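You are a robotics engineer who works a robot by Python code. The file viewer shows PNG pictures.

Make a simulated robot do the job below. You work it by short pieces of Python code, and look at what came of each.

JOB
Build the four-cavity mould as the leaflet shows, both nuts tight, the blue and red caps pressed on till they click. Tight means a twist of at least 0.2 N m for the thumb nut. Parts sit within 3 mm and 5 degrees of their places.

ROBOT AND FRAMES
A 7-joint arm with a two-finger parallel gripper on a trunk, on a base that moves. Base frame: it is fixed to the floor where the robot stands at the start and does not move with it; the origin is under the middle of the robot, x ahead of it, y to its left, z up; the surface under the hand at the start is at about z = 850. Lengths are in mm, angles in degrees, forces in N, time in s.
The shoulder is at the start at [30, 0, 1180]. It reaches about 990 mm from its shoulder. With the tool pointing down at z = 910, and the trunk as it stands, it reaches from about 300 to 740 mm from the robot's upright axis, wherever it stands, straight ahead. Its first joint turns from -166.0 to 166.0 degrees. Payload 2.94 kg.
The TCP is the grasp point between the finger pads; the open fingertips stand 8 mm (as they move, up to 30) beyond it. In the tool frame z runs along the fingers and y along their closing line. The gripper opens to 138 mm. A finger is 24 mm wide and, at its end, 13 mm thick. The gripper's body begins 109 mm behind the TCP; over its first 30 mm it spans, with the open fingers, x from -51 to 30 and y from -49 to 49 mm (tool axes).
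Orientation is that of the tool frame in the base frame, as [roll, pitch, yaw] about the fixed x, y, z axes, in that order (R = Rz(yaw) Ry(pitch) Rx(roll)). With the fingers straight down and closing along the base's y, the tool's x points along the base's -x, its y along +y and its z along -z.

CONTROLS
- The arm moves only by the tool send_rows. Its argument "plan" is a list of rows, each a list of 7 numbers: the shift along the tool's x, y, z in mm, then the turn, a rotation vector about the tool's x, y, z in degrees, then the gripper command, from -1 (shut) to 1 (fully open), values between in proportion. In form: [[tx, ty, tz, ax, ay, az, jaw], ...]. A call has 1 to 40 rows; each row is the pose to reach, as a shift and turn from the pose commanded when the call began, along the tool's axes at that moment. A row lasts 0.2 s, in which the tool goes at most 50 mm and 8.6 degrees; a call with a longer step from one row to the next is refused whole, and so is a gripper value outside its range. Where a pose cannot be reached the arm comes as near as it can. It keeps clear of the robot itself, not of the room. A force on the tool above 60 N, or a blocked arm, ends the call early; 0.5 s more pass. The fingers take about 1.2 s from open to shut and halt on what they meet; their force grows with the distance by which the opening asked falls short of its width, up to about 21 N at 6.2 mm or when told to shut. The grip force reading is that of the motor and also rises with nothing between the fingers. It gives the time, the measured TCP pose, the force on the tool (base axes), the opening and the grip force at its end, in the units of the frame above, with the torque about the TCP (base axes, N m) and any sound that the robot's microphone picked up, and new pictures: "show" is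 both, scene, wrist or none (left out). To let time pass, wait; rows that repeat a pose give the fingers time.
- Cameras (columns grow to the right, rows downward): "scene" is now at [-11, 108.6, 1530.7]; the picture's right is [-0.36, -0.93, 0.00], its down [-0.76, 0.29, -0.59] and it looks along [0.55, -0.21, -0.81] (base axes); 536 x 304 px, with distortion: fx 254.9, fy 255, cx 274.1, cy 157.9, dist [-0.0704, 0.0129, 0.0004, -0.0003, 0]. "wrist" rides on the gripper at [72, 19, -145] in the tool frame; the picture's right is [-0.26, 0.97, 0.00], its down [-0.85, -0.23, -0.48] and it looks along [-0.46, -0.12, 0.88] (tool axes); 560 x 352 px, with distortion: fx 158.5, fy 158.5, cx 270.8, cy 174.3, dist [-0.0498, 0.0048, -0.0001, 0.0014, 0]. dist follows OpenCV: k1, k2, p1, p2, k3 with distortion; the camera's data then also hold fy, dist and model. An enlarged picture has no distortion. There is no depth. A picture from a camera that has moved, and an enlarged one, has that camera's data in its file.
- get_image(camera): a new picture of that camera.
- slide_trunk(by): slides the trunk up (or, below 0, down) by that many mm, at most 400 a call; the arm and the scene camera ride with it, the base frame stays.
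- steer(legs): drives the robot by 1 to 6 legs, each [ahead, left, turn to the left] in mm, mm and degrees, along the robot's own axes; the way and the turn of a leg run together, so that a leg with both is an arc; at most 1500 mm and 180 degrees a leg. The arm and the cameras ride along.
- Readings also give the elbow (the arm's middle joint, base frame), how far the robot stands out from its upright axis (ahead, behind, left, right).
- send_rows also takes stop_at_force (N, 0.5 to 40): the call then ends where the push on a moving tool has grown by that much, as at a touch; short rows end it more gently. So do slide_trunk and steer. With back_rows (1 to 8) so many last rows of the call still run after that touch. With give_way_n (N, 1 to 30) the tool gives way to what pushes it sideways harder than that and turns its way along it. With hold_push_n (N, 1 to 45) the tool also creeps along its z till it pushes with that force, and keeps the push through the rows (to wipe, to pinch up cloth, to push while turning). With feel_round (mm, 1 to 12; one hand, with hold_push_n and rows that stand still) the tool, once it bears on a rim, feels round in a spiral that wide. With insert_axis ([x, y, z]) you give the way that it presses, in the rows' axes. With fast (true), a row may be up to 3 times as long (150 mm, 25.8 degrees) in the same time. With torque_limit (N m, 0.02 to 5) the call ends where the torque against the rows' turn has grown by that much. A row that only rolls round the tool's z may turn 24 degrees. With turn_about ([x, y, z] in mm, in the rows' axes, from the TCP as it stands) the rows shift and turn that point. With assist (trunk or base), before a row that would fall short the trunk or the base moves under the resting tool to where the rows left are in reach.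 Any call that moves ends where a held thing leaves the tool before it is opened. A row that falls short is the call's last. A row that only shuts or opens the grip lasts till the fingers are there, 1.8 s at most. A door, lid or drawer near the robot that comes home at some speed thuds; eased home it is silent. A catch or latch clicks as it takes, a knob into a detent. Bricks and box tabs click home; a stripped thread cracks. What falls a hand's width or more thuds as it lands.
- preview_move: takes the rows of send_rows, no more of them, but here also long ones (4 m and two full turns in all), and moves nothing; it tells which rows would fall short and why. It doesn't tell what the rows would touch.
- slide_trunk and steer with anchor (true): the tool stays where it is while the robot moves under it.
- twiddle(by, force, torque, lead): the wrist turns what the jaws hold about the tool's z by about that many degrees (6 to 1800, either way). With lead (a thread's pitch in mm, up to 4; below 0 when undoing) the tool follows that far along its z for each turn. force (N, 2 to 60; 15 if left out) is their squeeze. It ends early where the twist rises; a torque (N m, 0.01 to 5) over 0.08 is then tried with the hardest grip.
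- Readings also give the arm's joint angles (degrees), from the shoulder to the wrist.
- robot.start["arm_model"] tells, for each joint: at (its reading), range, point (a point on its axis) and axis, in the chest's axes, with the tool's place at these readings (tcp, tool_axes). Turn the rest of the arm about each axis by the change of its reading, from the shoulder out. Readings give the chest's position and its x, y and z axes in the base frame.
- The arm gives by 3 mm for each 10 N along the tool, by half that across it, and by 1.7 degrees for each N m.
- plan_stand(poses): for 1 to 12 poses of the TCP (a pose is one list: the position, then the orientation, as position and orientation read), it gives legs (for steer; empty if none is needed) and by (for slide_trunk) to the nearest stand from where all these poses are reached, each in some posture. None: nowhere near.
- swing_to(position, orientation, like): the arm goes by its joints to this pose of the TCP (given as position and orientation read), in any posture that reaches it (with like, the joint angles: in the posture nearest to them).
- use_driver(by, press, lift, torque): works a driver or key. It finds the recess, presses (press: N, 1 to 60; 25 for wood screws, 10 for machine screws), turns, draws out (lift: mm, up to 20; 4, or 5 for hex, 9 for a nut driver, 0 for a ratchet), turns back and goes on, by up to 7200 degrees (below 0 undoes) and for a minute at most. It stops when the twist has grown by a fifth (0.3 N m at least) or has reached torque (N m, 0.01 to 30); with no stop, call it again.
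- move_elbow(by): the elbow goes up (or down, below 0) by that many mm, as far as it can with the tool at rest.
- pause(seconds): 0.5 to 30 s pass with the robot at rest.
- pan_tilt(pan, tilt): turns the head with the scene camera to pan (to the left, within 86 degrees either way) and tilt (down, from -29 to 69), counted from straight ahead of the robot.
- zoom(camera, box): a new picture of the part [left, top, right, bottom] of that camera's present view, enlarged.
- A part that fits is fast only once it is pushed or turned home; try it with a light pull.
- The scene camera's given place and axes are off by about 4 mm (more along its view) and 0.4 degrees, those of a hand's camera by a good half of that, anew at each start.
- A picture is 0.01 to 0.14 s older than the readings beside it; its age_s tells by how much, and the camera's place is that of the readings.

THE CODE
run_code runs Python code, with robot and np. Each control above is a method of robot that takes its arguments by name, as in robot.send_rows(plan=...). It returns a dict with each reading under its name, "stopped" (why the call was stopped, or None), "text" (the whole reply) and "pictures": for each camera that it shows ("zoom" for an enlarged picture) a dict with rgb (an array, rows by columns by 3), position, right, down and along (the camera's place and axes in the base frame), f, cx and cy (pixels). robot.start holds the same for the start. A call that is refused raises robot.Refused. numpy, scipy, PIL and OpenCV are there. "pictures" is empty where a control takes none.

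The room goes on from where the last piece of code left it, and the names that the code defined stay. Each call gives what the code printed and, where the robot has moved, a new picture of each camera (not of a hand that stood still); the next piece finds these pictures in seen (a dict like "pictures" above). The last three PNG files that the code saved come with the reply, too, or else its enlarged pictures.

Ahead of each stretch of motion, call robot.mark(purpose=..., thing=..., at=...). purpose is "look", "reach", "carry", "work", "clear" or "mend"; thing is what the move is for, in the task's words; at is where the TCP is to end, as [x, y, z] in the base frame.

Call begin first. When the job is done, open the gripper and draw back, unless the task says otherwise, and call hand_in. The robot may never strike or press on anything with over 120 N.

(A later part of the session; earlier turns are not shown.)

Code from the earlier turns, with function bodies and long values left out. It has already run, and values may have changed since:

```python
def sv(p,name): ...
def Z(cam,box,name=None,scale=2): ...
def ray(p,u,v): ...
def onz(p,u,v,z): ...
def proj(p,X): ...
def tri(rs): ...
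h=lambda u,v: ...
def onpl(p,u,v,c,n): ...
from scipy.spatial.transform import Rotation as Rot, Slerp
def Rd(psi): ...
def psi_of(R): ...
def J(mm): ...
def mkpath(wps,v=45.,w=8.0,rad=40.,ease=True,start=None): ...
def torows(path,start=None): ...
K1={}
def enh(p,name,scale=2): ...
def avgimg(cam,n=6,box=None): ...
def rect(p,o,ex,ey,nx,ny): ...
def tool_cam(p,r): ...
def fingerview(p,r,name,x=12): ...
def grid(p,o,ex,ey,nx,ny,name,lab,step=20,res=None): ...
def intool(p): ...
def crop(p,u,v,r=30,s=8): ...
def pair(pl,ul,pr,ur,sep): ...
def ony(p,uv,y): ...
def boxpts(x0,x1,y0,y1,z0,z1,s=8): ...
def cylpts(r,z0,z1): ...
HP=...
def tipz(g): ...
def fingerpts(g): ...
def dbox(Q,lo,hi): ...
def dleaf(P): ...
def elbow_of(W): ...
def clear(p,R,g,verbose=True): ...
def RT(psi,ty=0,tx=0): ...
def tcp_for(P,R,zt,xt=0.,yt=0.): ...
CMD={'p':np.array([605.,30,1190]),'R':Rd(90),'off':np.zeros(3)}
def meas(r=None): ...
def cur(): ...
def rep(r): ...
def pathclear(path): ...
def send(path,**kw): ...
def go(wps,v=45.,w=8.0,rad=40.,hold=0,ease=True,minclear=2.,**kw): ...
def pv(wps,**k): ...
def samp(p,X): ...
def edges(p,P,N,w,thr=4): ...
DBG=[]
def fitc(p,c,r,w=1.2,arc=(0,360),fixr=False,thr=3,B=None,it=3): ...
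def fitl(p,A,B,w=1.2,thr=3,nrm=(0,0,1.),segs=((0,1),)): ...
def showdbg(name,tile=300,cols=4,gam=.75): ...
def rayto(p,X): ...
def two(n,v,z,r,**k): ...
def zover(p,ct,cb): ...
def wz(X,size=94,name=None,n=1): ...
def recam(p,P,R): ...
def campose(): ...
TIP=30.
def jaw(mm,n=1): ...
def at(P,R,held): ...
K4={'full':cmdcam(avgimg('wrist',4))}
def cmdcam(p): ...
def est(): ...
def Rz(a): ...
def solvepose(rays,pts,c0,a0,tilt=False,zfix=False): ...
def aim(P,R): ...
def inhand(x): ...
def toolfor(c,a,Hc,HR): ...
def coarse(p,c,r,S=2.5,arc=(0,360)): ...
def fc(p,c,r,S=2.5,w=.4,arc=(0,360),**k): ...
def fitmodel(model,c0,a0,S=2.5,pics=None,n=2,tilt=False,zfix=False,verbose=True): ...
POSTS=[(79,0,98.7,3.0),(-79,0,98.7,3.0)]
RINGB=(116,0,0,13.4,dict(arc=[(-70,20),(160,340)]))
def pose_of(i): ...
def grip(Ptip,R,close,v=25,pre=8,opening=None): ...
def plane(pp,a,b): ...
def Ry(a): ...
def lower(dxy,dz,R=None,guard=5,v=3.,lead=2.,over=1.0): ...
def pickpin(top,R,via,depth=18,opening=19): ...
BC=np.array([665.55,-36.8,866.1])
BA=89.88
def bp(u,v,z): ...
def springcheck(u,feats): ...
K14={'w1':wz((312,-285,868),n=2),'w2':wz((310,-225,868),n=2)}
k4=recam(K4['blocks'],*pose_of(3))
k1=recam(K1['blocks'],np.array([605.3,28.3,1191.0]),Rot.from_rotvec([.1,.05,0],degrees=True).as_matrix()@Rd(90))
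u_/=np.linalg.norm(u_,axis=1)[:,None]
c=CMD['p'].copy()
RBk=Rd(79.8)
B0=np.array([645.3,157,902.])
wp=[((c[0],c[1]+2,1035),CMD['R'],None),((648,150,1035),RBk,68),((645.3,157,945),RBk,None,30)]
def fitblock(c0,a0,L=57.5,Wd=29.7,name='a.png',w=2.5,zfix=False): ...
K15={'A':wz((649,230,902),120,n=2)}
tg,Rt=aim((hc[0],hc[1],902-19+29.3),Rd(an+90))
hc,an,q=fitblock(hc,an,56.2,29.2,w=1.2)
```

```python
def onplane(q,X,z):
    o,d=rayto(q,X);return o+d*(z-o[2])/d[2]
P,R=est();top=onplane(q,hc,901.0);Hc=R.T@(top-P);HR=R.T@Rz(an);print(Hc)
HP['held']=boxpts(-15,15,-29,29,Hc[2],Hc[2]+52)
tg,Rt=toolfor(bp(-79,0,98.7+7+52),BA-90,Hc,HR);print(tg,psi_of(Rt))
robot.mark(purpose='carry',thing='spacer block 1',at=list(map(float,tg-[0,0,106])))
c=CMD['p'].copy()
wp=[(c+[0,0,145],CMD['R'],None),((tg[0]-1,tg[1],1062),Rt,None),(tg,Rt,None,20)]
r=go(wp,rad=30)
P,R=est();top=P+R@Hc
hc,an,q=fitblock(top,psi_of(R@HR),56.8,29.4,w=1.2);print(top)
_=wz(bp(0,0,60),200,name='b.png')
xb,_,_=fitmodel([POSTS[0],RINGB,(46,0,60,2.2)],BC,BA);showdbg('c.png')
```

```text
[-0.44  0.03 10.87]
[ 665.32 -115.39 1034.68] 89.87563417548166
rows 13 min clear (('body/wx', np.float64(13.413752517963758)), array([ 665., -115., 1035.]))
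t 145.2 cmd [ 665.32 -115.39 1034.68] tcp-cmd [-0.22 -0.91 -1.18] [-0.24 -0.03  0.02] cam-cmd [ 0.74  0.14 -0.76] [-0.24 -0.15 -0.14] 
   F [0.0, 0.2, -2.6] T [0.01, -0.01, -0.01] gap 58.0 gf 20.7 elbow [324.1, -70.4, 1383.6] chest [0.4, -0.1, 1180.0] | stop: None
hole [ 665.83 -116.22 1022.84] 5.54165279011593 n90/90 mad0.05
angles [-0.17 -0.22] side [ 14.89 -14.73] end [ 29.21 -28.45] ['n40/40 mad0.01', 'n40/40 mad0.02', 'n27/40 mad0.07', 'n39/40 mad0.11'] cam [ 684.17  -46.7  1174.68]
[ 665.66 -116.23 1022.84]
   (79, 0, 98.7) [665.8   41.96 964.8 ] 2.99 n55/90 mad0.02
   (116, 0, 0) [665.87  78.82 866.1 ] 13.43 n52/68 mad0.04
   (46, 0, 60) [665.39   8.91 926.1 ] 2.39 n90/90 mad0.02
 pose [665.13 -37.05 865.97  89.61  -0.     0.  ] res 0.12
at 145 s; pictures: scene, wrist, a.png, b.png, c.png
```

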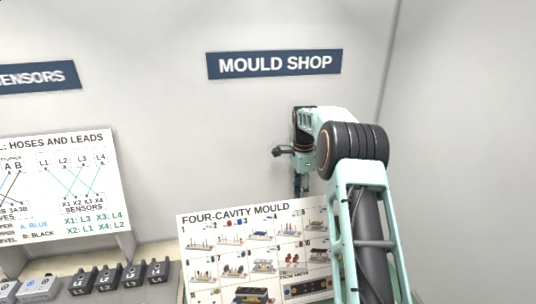

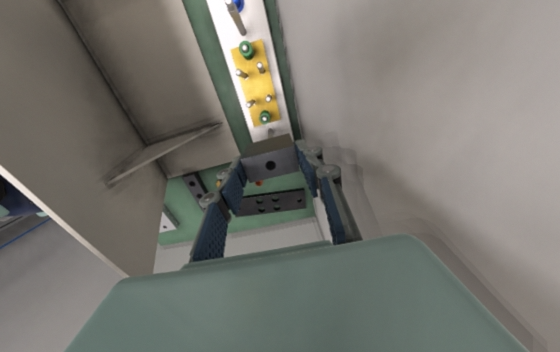

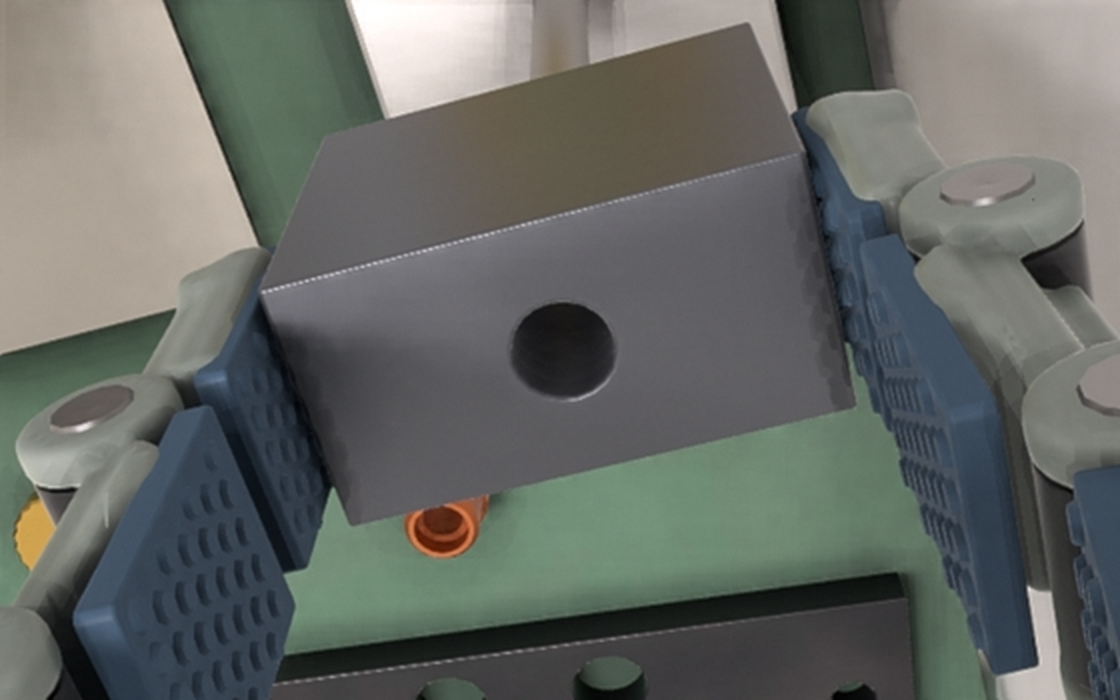

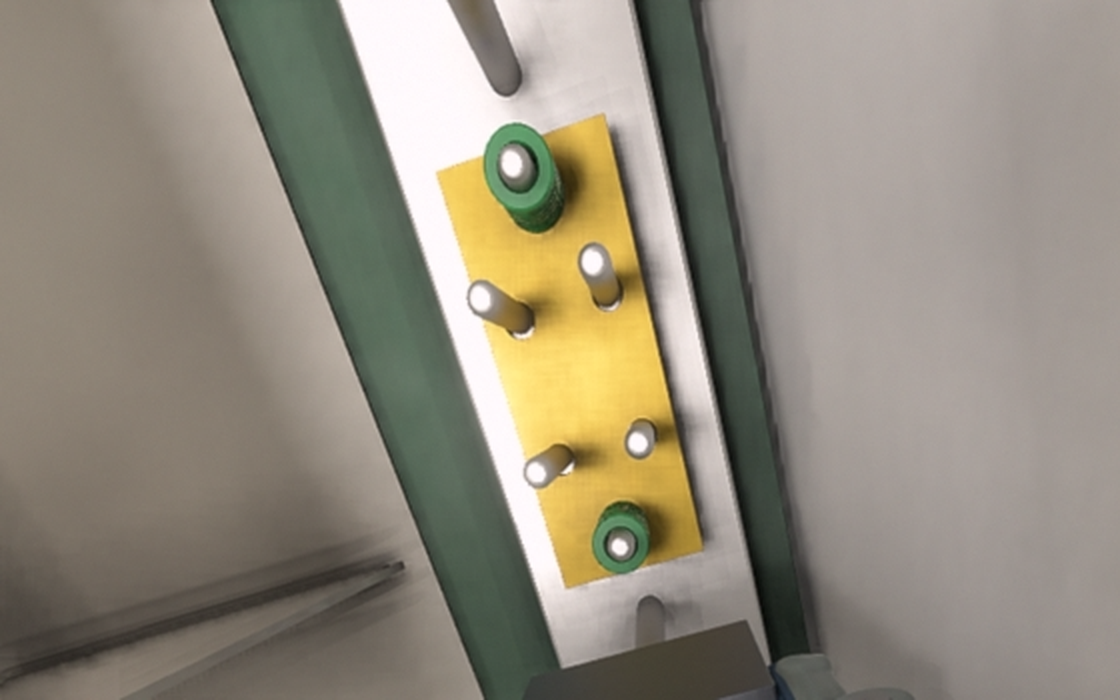

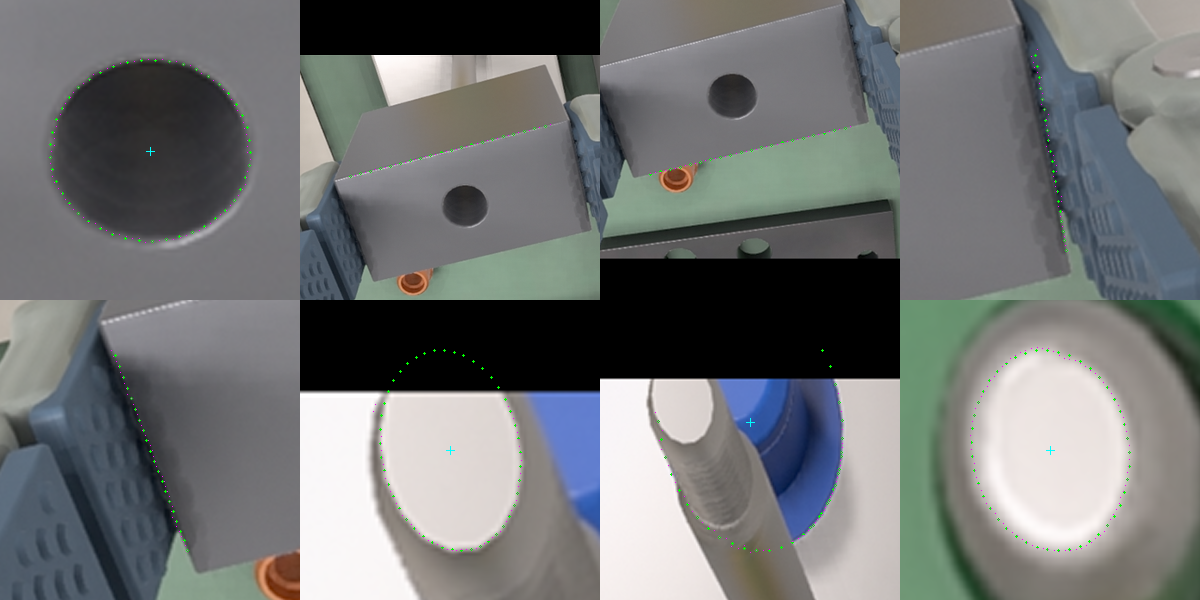

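```python
xb,_,_=fitmodel([POSTS[0],RINGB,(46,0,60,2.3),(-46,0,60,2.3),(-79,0,0,5.05,dict(arc=(20,160),S=1.5))],BC,BA)
post=xb[:3]+Rz(xb[3])@[-79,0,98.7];print('post',post)
bz=hc[2]-52
A,B,s=fitl(q,(hc[0]-22,hc[1]+15,bz),(hc[0]+22,hc[1]+15,bz),w=1.5);print('low edge',A,B,s,onz(q,*h(324,135),bz),onz(q,*h(748,23),bz));showdbg('a.png',cols=3)
```

```text
(79, 0, 98.7) [665.8   41.97 964.8 ] 2.99 n55/90 mad0.02
   (116, 0, 0) [665.86  78.8  866.1 ] 13.43 n51/68 mad0.04
   (46, 0, 60) [665.38   8.91 926.1 ] 2.39 n90/90 mad0.03
   (-46, 0, 60) [665.6 -82.9 926.1] 2.37 n81/90 mad0.07
   (-79, 0, 0) [ 665.96 -116.18  866.1 ] 5.0 n35/35 mad0.01
 pose [665.72 -37.07 866.02  90.02  -0.    -0.  ] res 0.33
post [ 665.74 -116.07  964.72]
low edge [ 643.83 -101.31  970.84] [ 687.83 -101.44  970.84] n40/40 mad0.01 [ 637.47 -101.23  970.84] [ 694.63 -101.67  970.84]
at 145 s; pictures: a.png
```

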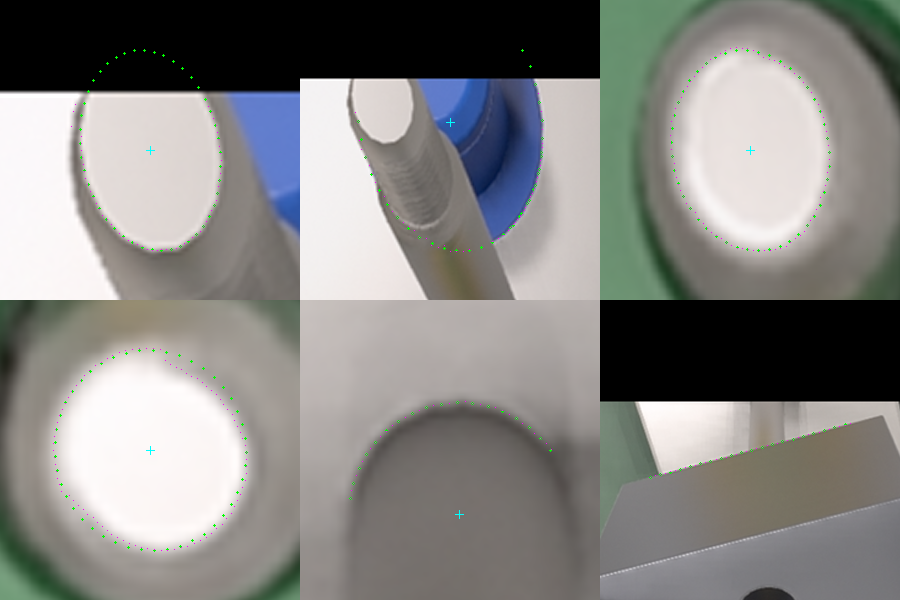

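```python
r=lower((-0.1,0.2),104.8,R=Rz(0.15)@CMD['R'],v=5,over=1.0,guard=7)
P,R=est();print(P+R@Hc);q=wz(P+R@Hc,150,name='a.png')
```

```text
rows 25 min clear (('body/wx', np.float64(13.566235920379768)), array([ 665., -115., 1033.]))
t 150.4 cmd [ 665.22 -115.19  928.88] tcp-cmd [0.48 0.09 1.02] [-0.24 -0.04 -0.13] cam-cmd [ 0.9  -0.06  1.75] [-0.2   0.03 -0.28] 
   F [-0.2, 0.0, 0.2] T [0.02, 0.09, -0.02] gap 58.0 gf 20.2 elbow [343.4, -77.3, 1340.1] chest [-0.6, -0.5, 1177.2] | stop: None
    mean force: [0.16, -0.47, 0.12]
[ 665.98 -115.63  919.39]
at 150 s; pictures: scene, wrist, a.png
```

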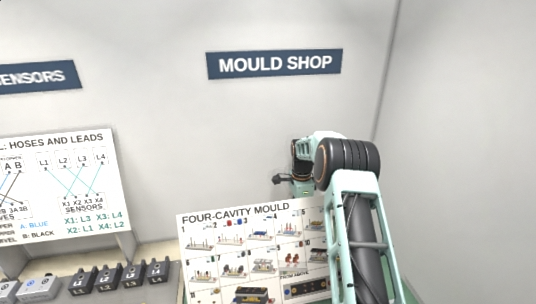

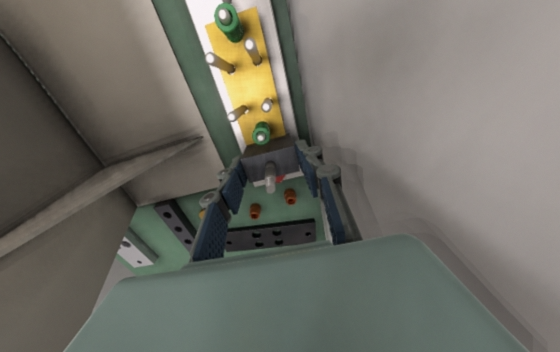

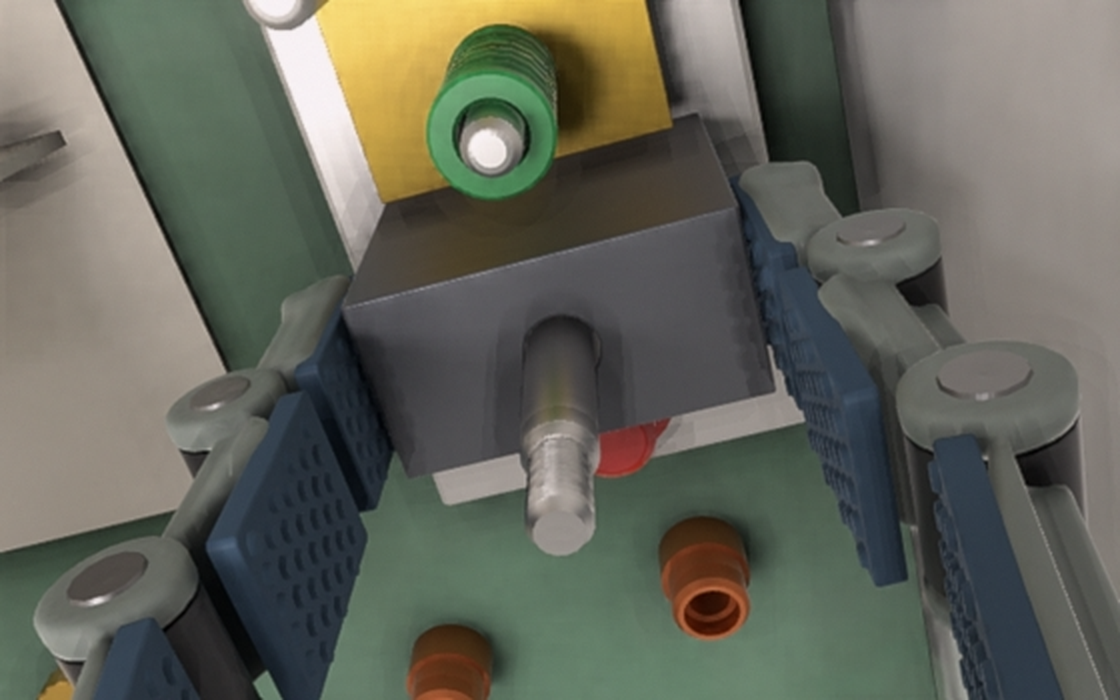

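```python
robot.mark(purpose='clear',thing='spacer block 1',at=[664,-115,1020])
r=jaw(63.5);del HP['held']
def RL(psi,lam): return Rz(psi-90)@RT(90,lam)
qa=K15['A'];ca,ra,s=fc(qa,(649,230,901),5.65,S=3,w=.6);print(ca,ra,s);DBG.clear()
RA=RL(57.2,-10)
hov=tcp_for(ca+[0,0,12],RA,TIP)-Rz(57.2)@[3,0,0]
robot.mark(purpose='reach',thing='spacer block 2',at=list(map(float,hov-[0,0,30])))
c=CMD['p'].copy()
wp=[((c[0]-1,c[1],1025),CMD['R'],None),((648,130,1025),RL(68,-8),None),(hov+[0,0,45],RA,67),(hov,RA,None,25)]
r=go(wp,rad=40)
hc,an,q=fitblock(ca,-32.8,57,29.4,w=2);showdbg('b.png',cols=5)
```

```text
t 151.0 cmd [ 665.22 -115.19  928.88] tcp-cmd [ 0.68 -0.71  0.42] [-0.14  0.06 -0.13] cam-cmd [ 1.75 -0.13  0.26] [-0.04  0.05 -0.36] 
   F [0.2, -0.4, 0.4] T [0.02, 0.01, 0.01] gap 63.6 gf 0.1 elbow [342.7, -77.0, 1337.7] chest [-0.6, -0.5, 1177.2] | stop: None
    mean force: [0.36, 0.57, 0.48]
[648.05 230.34 901.  ] 5.797647257398204 n90/90 mad0.02
rows 14 min clear (('fing/wx', np.float64(7.104729504200236)), array([ 665., -115.,  939.]))
t 154.1 cmd [643.61 223.44 942.54] tcp-cmd [-0.11 -0.24 -2.54] [-0.03  0.14 -0.08] cam-cmd [ 1.97 -0.08 -2.03] [ 0.17  0.13 -0.29] 
   F [-0.2, 0.0, -0.4] T [0.03, 0.0, 0.0] gap 66.9 gf 0.1 elbow [327.6, 76.2, 1369.8] chest [-0.1, 0.4, 1180.5] | stop: None
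hole [649.05 230.66 901.  ] 5.764762670560406 n88/90 mad0.06
angles [-32.98 -33.  ] side [ 14.7  -14.51] end [ 28.4  -28.45] ['n40/40 mad0.01', 'n40/40 mad0.03', 'n39/40 mad0.01', 'n35/40 mad0.10'] cam [ 684.44  249.13 1091.02]
at 154 s; pictures: scene, wrist, a.png, b.png
```

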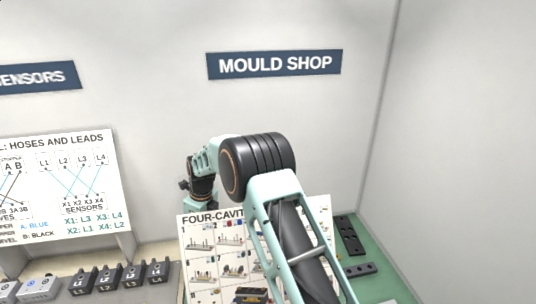

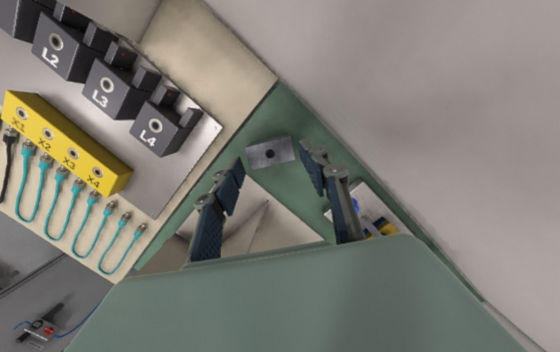

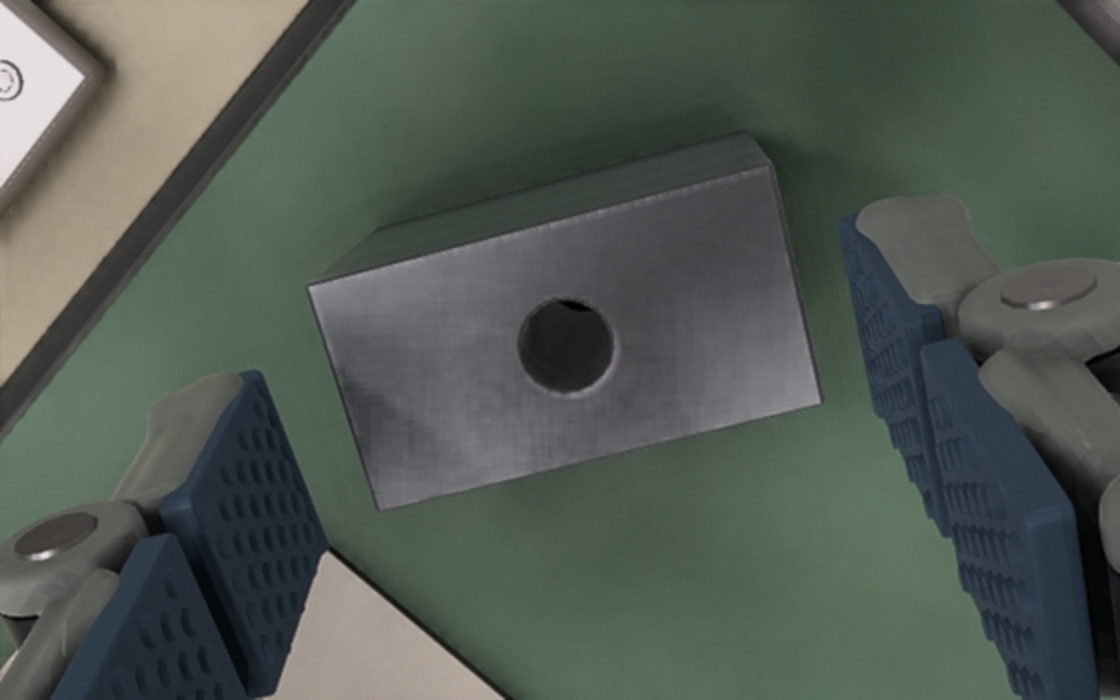

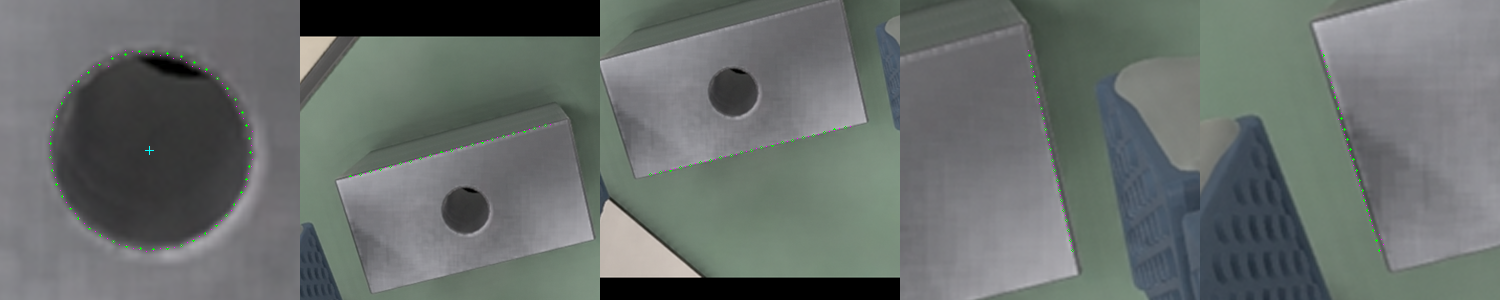

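```python
RA=RL(an+90,-10)
tg,Rt=aim(tcp_for(hc-[0,0,19]+Rz(an+90)@[1.5,0,0],RA,29.3),RA)
r=go([(tg+[0,0,8],Rt,65,20),(tg,Rt,None,12)],hold=1)
r=jaw(48)
hc,an,q=fitblock(hc,an,56.8,29.3,w=1.2);DBG.clear()
P,R=est();Hc=R.T@(hc-P);HR=R.T@Rz(an);print(Hc)
```

```text
rows 5 min clear (('cam/wx', np.float64(14.603430626502472)), array([646., 228., 916.]))
t 155.3 cmd [646.16 227.82 913.14] tcp-cmd [-0.26 -1.02 -1.34] [-0.11 -0.33 -0.08] cam-cmd [ 0.59 -0.6  -0.72] [-0.06 -0.21 -0.14] 
   F [0.0, -0.2, 0.3] T [0.03, -0.03, -0.02] gap 65.7 gf 0.2 elbow [335.9, 79.4, 1359.5] chest [-0.2, 0.4, 1180.5] | stop: None
t 156.1 cmd [646.16 227.82 913.14] tcp-cmd [-0.36 -1.02 -1.24] [-0.   -0.17 -0.15] cam-cmd [ 0.49 -0.49 -0.61] [-0.02 -0.18 -0.14] 
   F [0.4, 1.0, 0.5] T [0.04, 0.08, -0.02] gap 57.8 gf 20.4 elbow [335.9, 79.4, 1359.5] chest [-0.1, 0.4, 1180.5] | stop: None
    mean force: [0.04, 0.15, -0.19]
hole [648.27 229.86 901.  ] 5.707130468035002 n87/90 mad0.05
angles [-32.95 -32.97] side [ 14.88 -14.44] end [ 28.5  -28.33] ['n40/40 mad0.01', 'n37/40 mad0.04', 'n40/40 mad0.01', 'n39/40 mad0.03'] cam [ 684.95  253.35 1063.21]
[ 1.44  0.14 11.65]
at 156 s; pictures: scene, wrist, a.png
```

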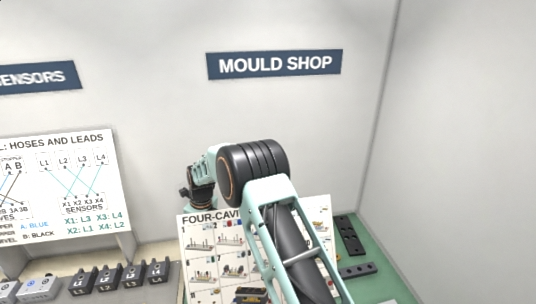

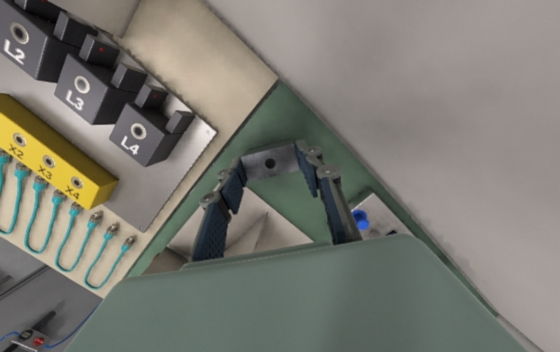

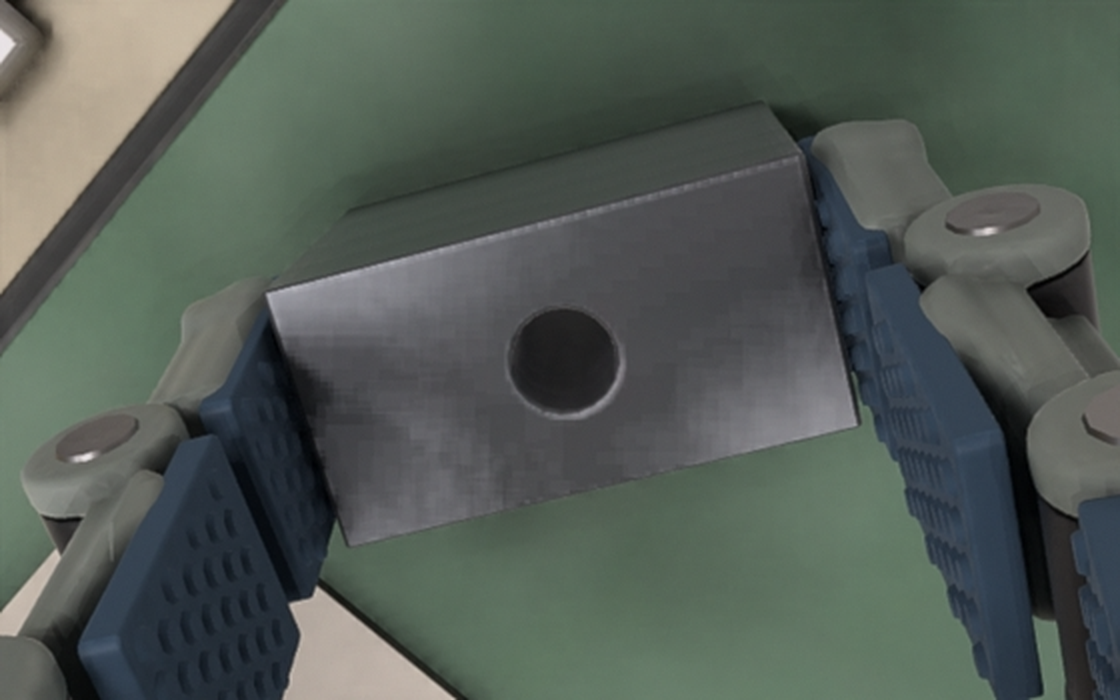

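```python
HP['held']=(boxpts(-29,29,-15,15,-52,0)@HR.T)+Hc
tg,Rt=toolfor(bp(79,0,98.7+7+52),BA-90,Hc,HR);print(tg,psi_of(Rt))
robot.mark(purpose='carry',thing='spacer block 2',at=list(map(float,tg-[0,0,106])))
c=CMD['p'].copy()
wp=[(c+[-2,-12,120],Rz(12)@CMD['R'],None),((tg[0]-3,tg[1]+10,1058),Rt,None),(tg,Rt,None,20)]
r=go(wp,rad=30)
P,R=est();top=P+R@Hc
hc,an,q=fitblock(top,psi_of(R@HR),56.8,29.4,w=1.2);print(top)
_=wz(bp(20,0,60),200,name='b.png')
xb,_,_=fitmodel([RINGB,(116,0,17.5,6.3),POSTS[1],(-46,0,60,2.3)],BC,BA)
post=xb[:3]+Rz(xb[3])@[79,0,98.7];print('post',post)
bz=hc[2]-52
A,B,s=fitl(q,(hc[0]-22,hc[1]+15,bz),(hc[0]+22,hc[1]+15,bz),w=1.5);print('low edge',A,B,s);showdbg('c.png',cols=5)
```

```text
[ 665.51   38.74 1035.02] 89.94604904306799
rows 10 min clear (('body/wx', np.float64(13.54513888619806)), array([ 666.,   39., 1035.]))
t 158.6 cmd [ 665.51   38.74 1035.02] tcp-cmd [-1.01  1.56 -0.42] [-0.29 -0.09  0.04] cam-cmd [-0.16  0.12 -1.66] [-0.27  0.03 -0.01] 
   F [-0.3, -0.1, -2.5] T [-0.03, 0.0, -0.01] gap 57.8 gf 20.9 elbow [324.0, -32.5, 1388.7] chest [0.1, -0.2, 1180.0] | stop: None
hole [ 665.16   43.28 1022.75] 5.862185997870769 n90/90 mad0.02
angles [-0.13 -0.2 ] side [ 14.61 -14.95] end [ 28.48 -28.34] ['n40/40 mad0.01', 'n40/40 mad0.01', 'n35/40 mad0.02', 'n39/40 mad0.04'] cam [ 683.12   83.42 1184.77]
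[ 665.13   42.98 1022.75]
   (116, 0, 0) [665.51  79.36 866.1 ] 13.38 n68/68 mad0.02
   (116, 0, 17.5) [665.38  79.32 883.6 ] 6.21 n90/90 mad0.02
   (-79, 0, 98.7) [ 665.22 -116.41  964.8 ] 2.97 n90/90 mad0.02
   (-46, 0, 60) [665.36 -83.84 926.1 ] 2.55 n77/90 mad0.07
 pose [665.42 -36.71 867.21  89.95   0.    -0.  ] res 0.42
post [665.48  42.29 965.91]
low edge [643.16  57.88 970.75] [687.16  57.9  970.75] n34/40 mad0.03
at 159 s; pictures: scene, wrist, a.png, b.png, c.png
```

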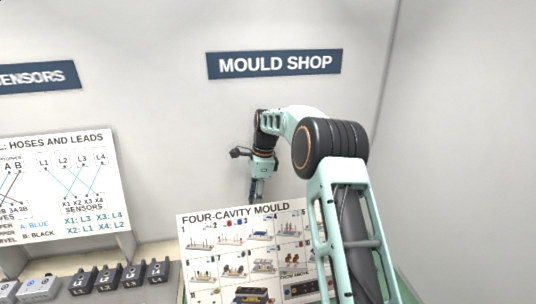

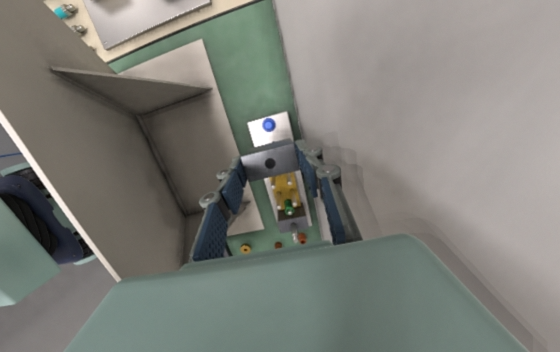

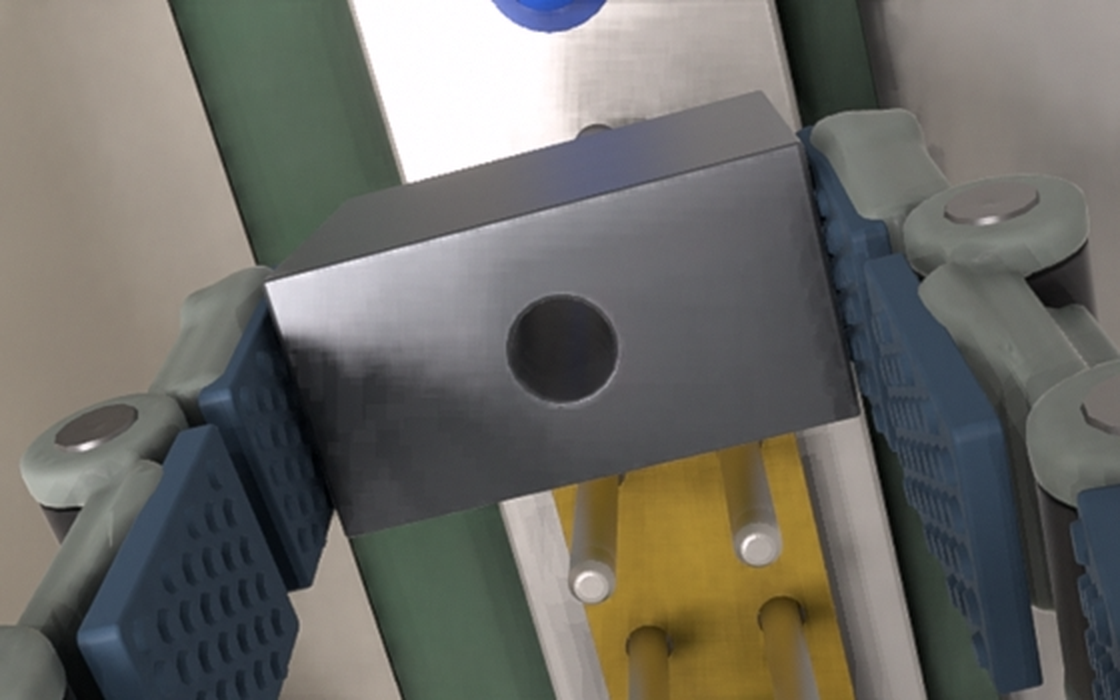

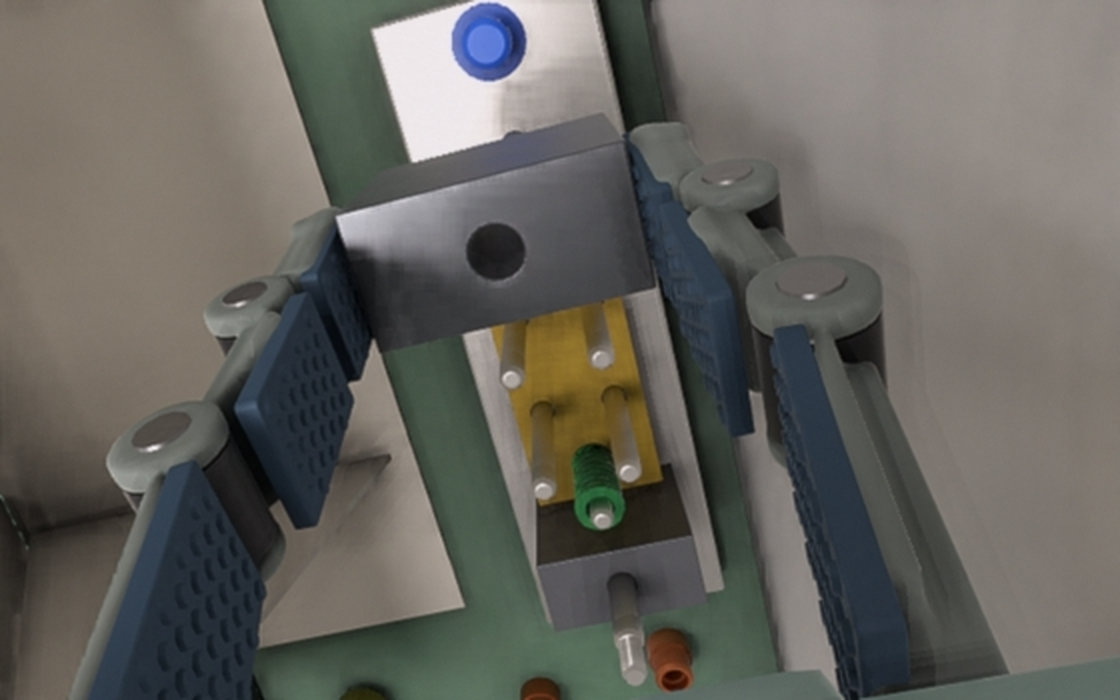

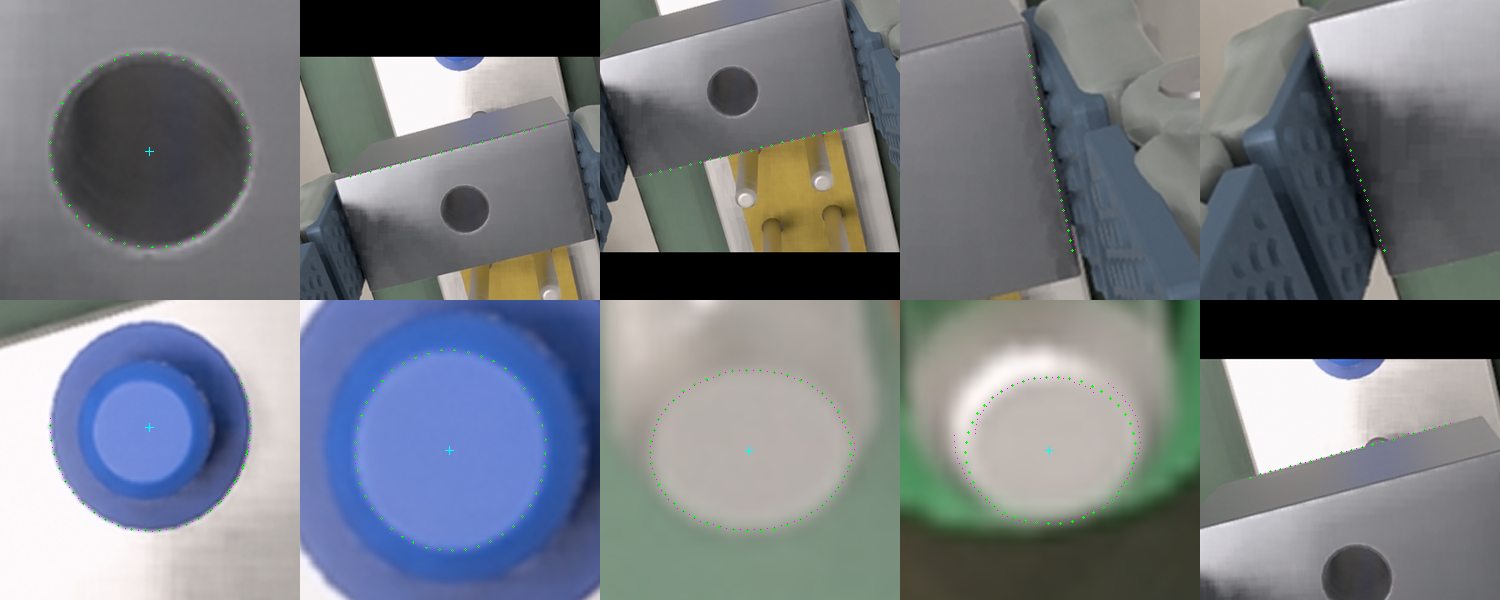

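```python
r=lower((0.3,-0.7),104.0,R=Rz(0.1)@CMD['R'],v=5,over=1.2,guard=7)
P,R=est();print(P+R@Hc);q=wz(P+R@Hc,150,name='a.png')
```

```text
rows 25 min clear (('body/wx', np.float64(13.217141897780152)), array([ 666.,   38., 1028.]))
t 163.7 cmd [665.81  38.04 929.82] tcp-cmd [-0.81  0.66  0.48] [-0.19 -0.09  0.04] cam-cmd [ 1.49 -0.75  0.56] [-0.2  -0.05 -0.18] 
   F [-0.4, 0.4, 0.6] T [0.03, -0.02, -0.01] gap 57.8 gf 20.0 elbow [346.5, -38.6, 1348.1] chest [-0.4, -0.3, 1179.9] | stop: None
    mean force: [-1.01, -0.54, 0.84]
[666.37  41.42 919.11]
at 164 s; pictures: scene, wrist, a.png
```

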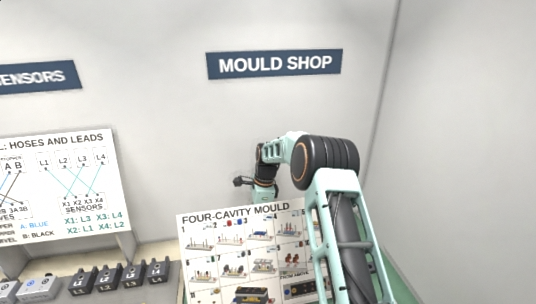

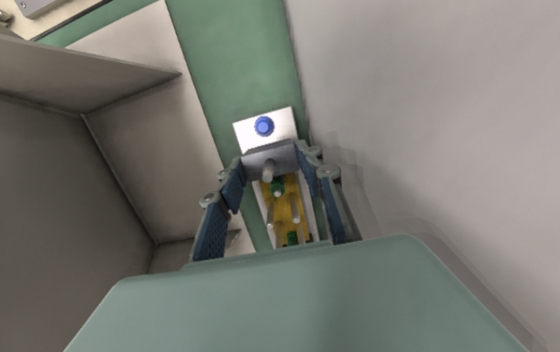

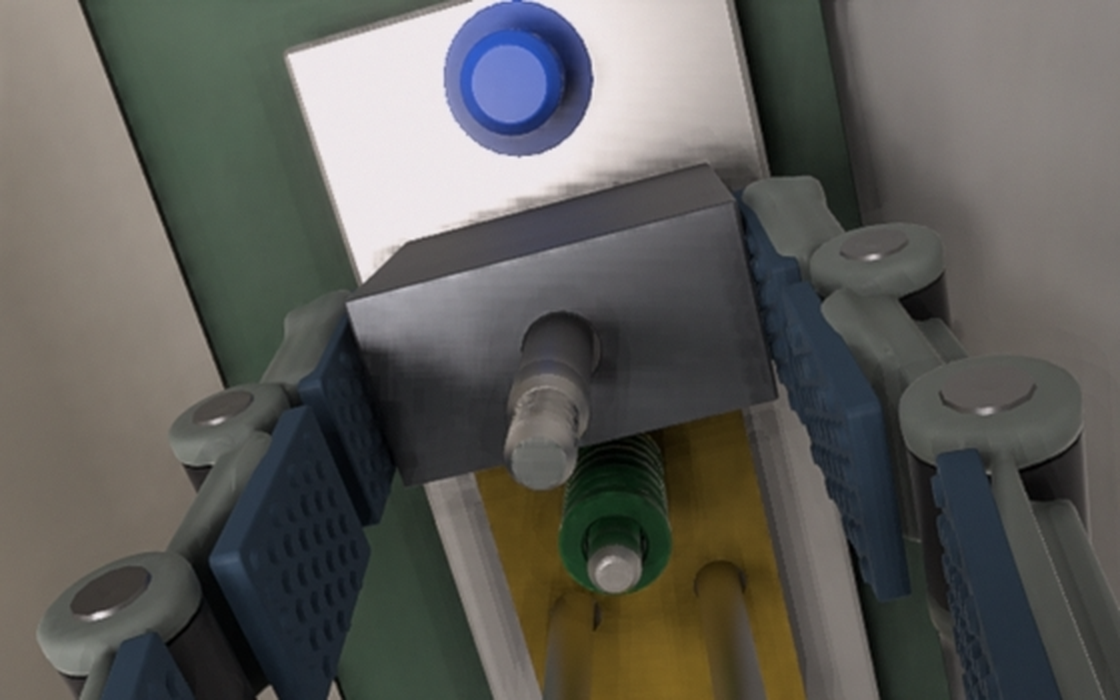

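```python
robot.mark(purpose='clear',thing='spacer block 2',at=[664,38,1025])
r=jaw(63.5);del HP['held']
WHITE=[(79,0,0,5.75),(-79,0,0,5.75),(20,14,0,10.6),(20,-14,0,10.6),(-20,14,0,10.6),(-20,-14,0,10.6)]
c1=fc(K14['w1'],(312.5,-291,867.6),5.75,S=4,w=.6);c2=fc(K14['w2'],(324.5,-232,867.6),10.6,S=4,w=.6);c3=fc(K14['w2'],(296.5,-232,867.6),10.6,S=4,w=.6);print(c1,c2,c3);DBG.clear()
W0c=np.array([310.7,-212,867.6]);RW=Rd(91.3)
robot.mark(purpose='reach',thing='white plate',at=[310.7,-212,880])
c=CMD['p'].copy()
wp=[((c[0]-2,c[1]-3,1035),CMD['R'],None),((630,-240,1040),RW,None),((340,-225,1030),RW,68),((W0c[0],W0c[1],960),RW,None),((W0c[0],W0c[1],912),RW,None,30)]
r=go(wp,rad=45)
xw,rays,pts=fitmodel(WHITE,W0c,91.3,S=3);q=wz(xw[:3],200,name='a.png');showdbg('b.png',cols=3)
```

```text
t 164.3 cmd [665.81  38.04 929.82] tcp-cmd [ 0.09  0.86 -0.42] [-0.19  0.01 -0.04] cam-cmd [ 1.6  -0.33 -0.86] [-0.15  0.03 -0.15] 
   F [-0.6, -0.1, 0.1] T [-0.02, -0.02, 0.0] gap 63.8 gf 0.1 elbow [347.2, -39.3, 1348.0] chest [-0.2, -0.3, 1179.8] | stop: None
    mean force: [-0.15, 0.15, 0.57]
(array([ 313.67, -290.71,  867.6 ]), 5.832384151701353, 'n90/90 mad0.04') (array([ 326.28, -231.62,  867.6 ]), 10.820776506512884, 'n90/90 mad0.04') (array([ 298.44, -232.27,  867.6 ]), 10.78530056142569, 'n83/90 mad0.03')
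rows 20 min clear (('fing/wx', np.float64(6.591065015829827)), array([666.,  38., 940.]))
t 168.7 cmd [ 310.7 -212.   912. ] tcp-cmd [-0.4  2.5 -0.5] [-0.4  -0.01  0.2 ] cam-cmd [ 0.35 -0.71 -0.42] [-0.31 -0.05  0.07] 
   F [0.2, 0.4, 0.3] T [0.0, -0.01, -0.01] gap 67.6 gf 0.1 elbow [168.7, -121.4, 1490.0] chest [-0.1, -0.3, 1180.2] | stop: None
   (79, 0, 0) [ 309.09 -132.2   867.6 ] 6.1 n90/90 mad0.02
   (-79, 0, 0) [ 313.11 -290.54  867.6 ] 5.77 n90/90 mad0.02
   (20, 14, 0) [ 296.52 -191.66  867.6 ] 10.75 n89/90 mad0.05
   (20, -14, 0) [ 324.6  -190.91  867.6 ] 10.78 n90/90 mad0.03
   (-20, 14, 0) [ 297.53 -231.86  867.6 ] 10.57 n90/90 mad0.05
   (-20, -14, 0) [ 325.63 -231.11  867.6 ] 10.57 n90/90 mad0.05
 pose [ 311.13 -211.18  868.13   91.46    0.      0.  ] res 0.07
at 169 s; pictures: scene, wrist, a.png, b.png
```

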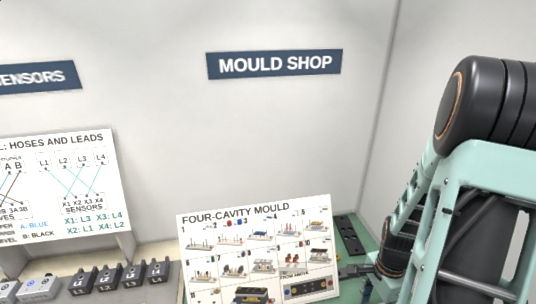

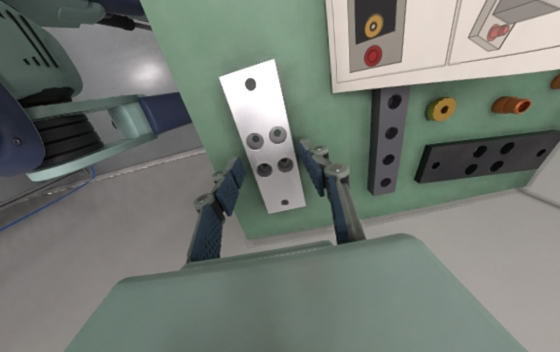

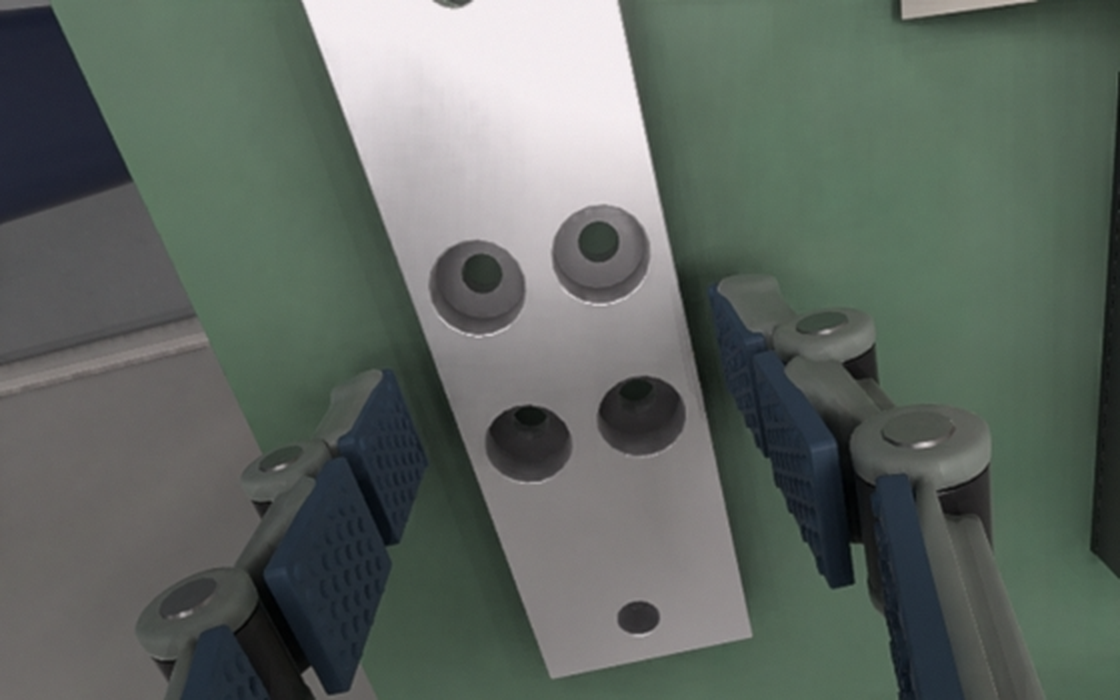

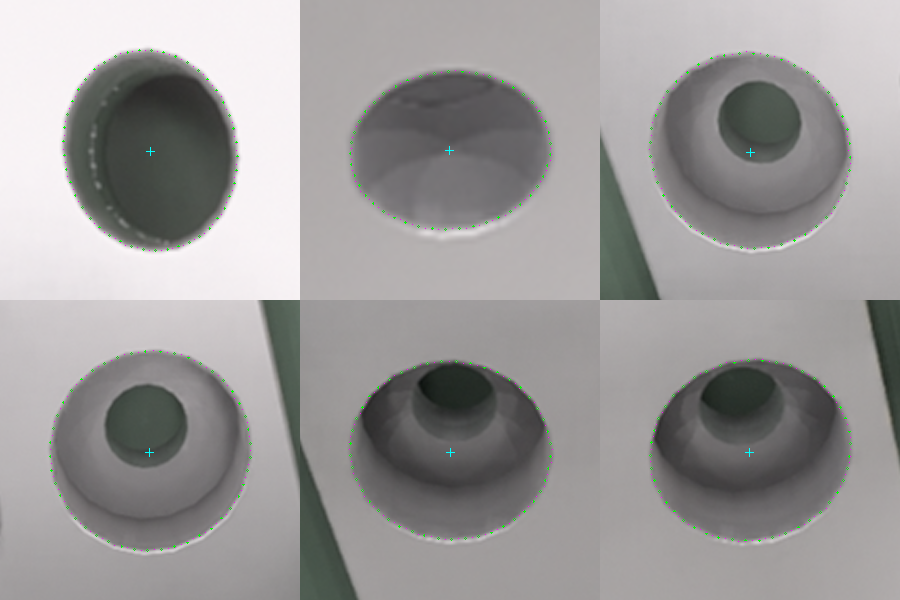

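```python
tg,Rt=aim((xw[0],xw[1],881.4),Rd(xw[3]))
r=go([(tg+[0,0,8],Rt,None,20),(tg,Rt,None,12)],hold=1)
r=jaw(48)
xw,rays,pts=fitmodel(WHITE,xw[:3],xw[3],S=2.5);DBG.clear()
Hc,HR=inhand(xw);print(Hc,Rot.from_matrix(HR).as_euler('xyz',degrees=True),solvepose(rays,pts,xw[:3],xw[3],tilt=True)[0])
```

```text
rows 5 min clear (('fing/leaf', np.float64(45.34473678249889)), array([ 311., -212.,  882.]))
t 169.9 cmd [ 311.15 -212.07  881.86] tcp-cmd [-0.05  0.17 -1.26] [-0.25 -0.23  0.18] cam-cmd [ 0.59  0.3  -1.25] [-0.18 -0.26 -0.02] 
   F [0.2, -1.2, 0.5] T [0.04, 0.01, -0.01] gap 67.6 gf 0.0 elbow [185.1, -135.8, 1475.5] chest [-0.1, -0.3, 1180.2] | stop: None
t 170.6 cmd [ 311.15 -212.07  881.86] tcp-cmd [-0.55  0.17 -1.16] [-0.25 -0.13  0.18] cam-cmd [ 0.05  0.34 -1.25] [-0.16 -0.21 -0.01] 
   F [-1.0, 0.6, 1.0] T [0.03, 0.11, 0.01] gap 58.2 gf 20.4 elbow [185.1, -135.8, 1475.5] chest [-0.3, -0.3, 1180.2] | stop: None
    mean force: [-0.69, 0.04, -0.17]
   (79, 0, 0) [ 309.21 -132.64  868.13] 6.06 n90/90 mad0.02
   (-79, 0, 0) [ 313.23 -289.49  868.13] 5.72 n90/90 mad0.03
   (20, 14, 0) [ 296.77 -191.51  868.13] 10.59 n86/90 mad0.08
   (20, -14, 0) [ 324.58 -190.79  868.13] 10.7 n86/90 mad0.03
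   (-20, 14, 0) [ 297.74 -231.29  868.13] 10.46 n90/90 mad0.05
   (-20, -14, 0) [ 325.56 -230.66  868.13] 10.47 n90/90 mad0.05
 pose [ 311.07 -211.52  867.1    91.46   -0.     -0.  ] res 0.09
[ 0.26  0.14 13.56] [-179.86   -0.14   -0.05] [ 311.07 -211.52  867.1    91.46    0.     -0.13]
at 171 s; pictures: scene, wrist, 681_zoom.png, 682_zoom.png, 683_zoom.png
```

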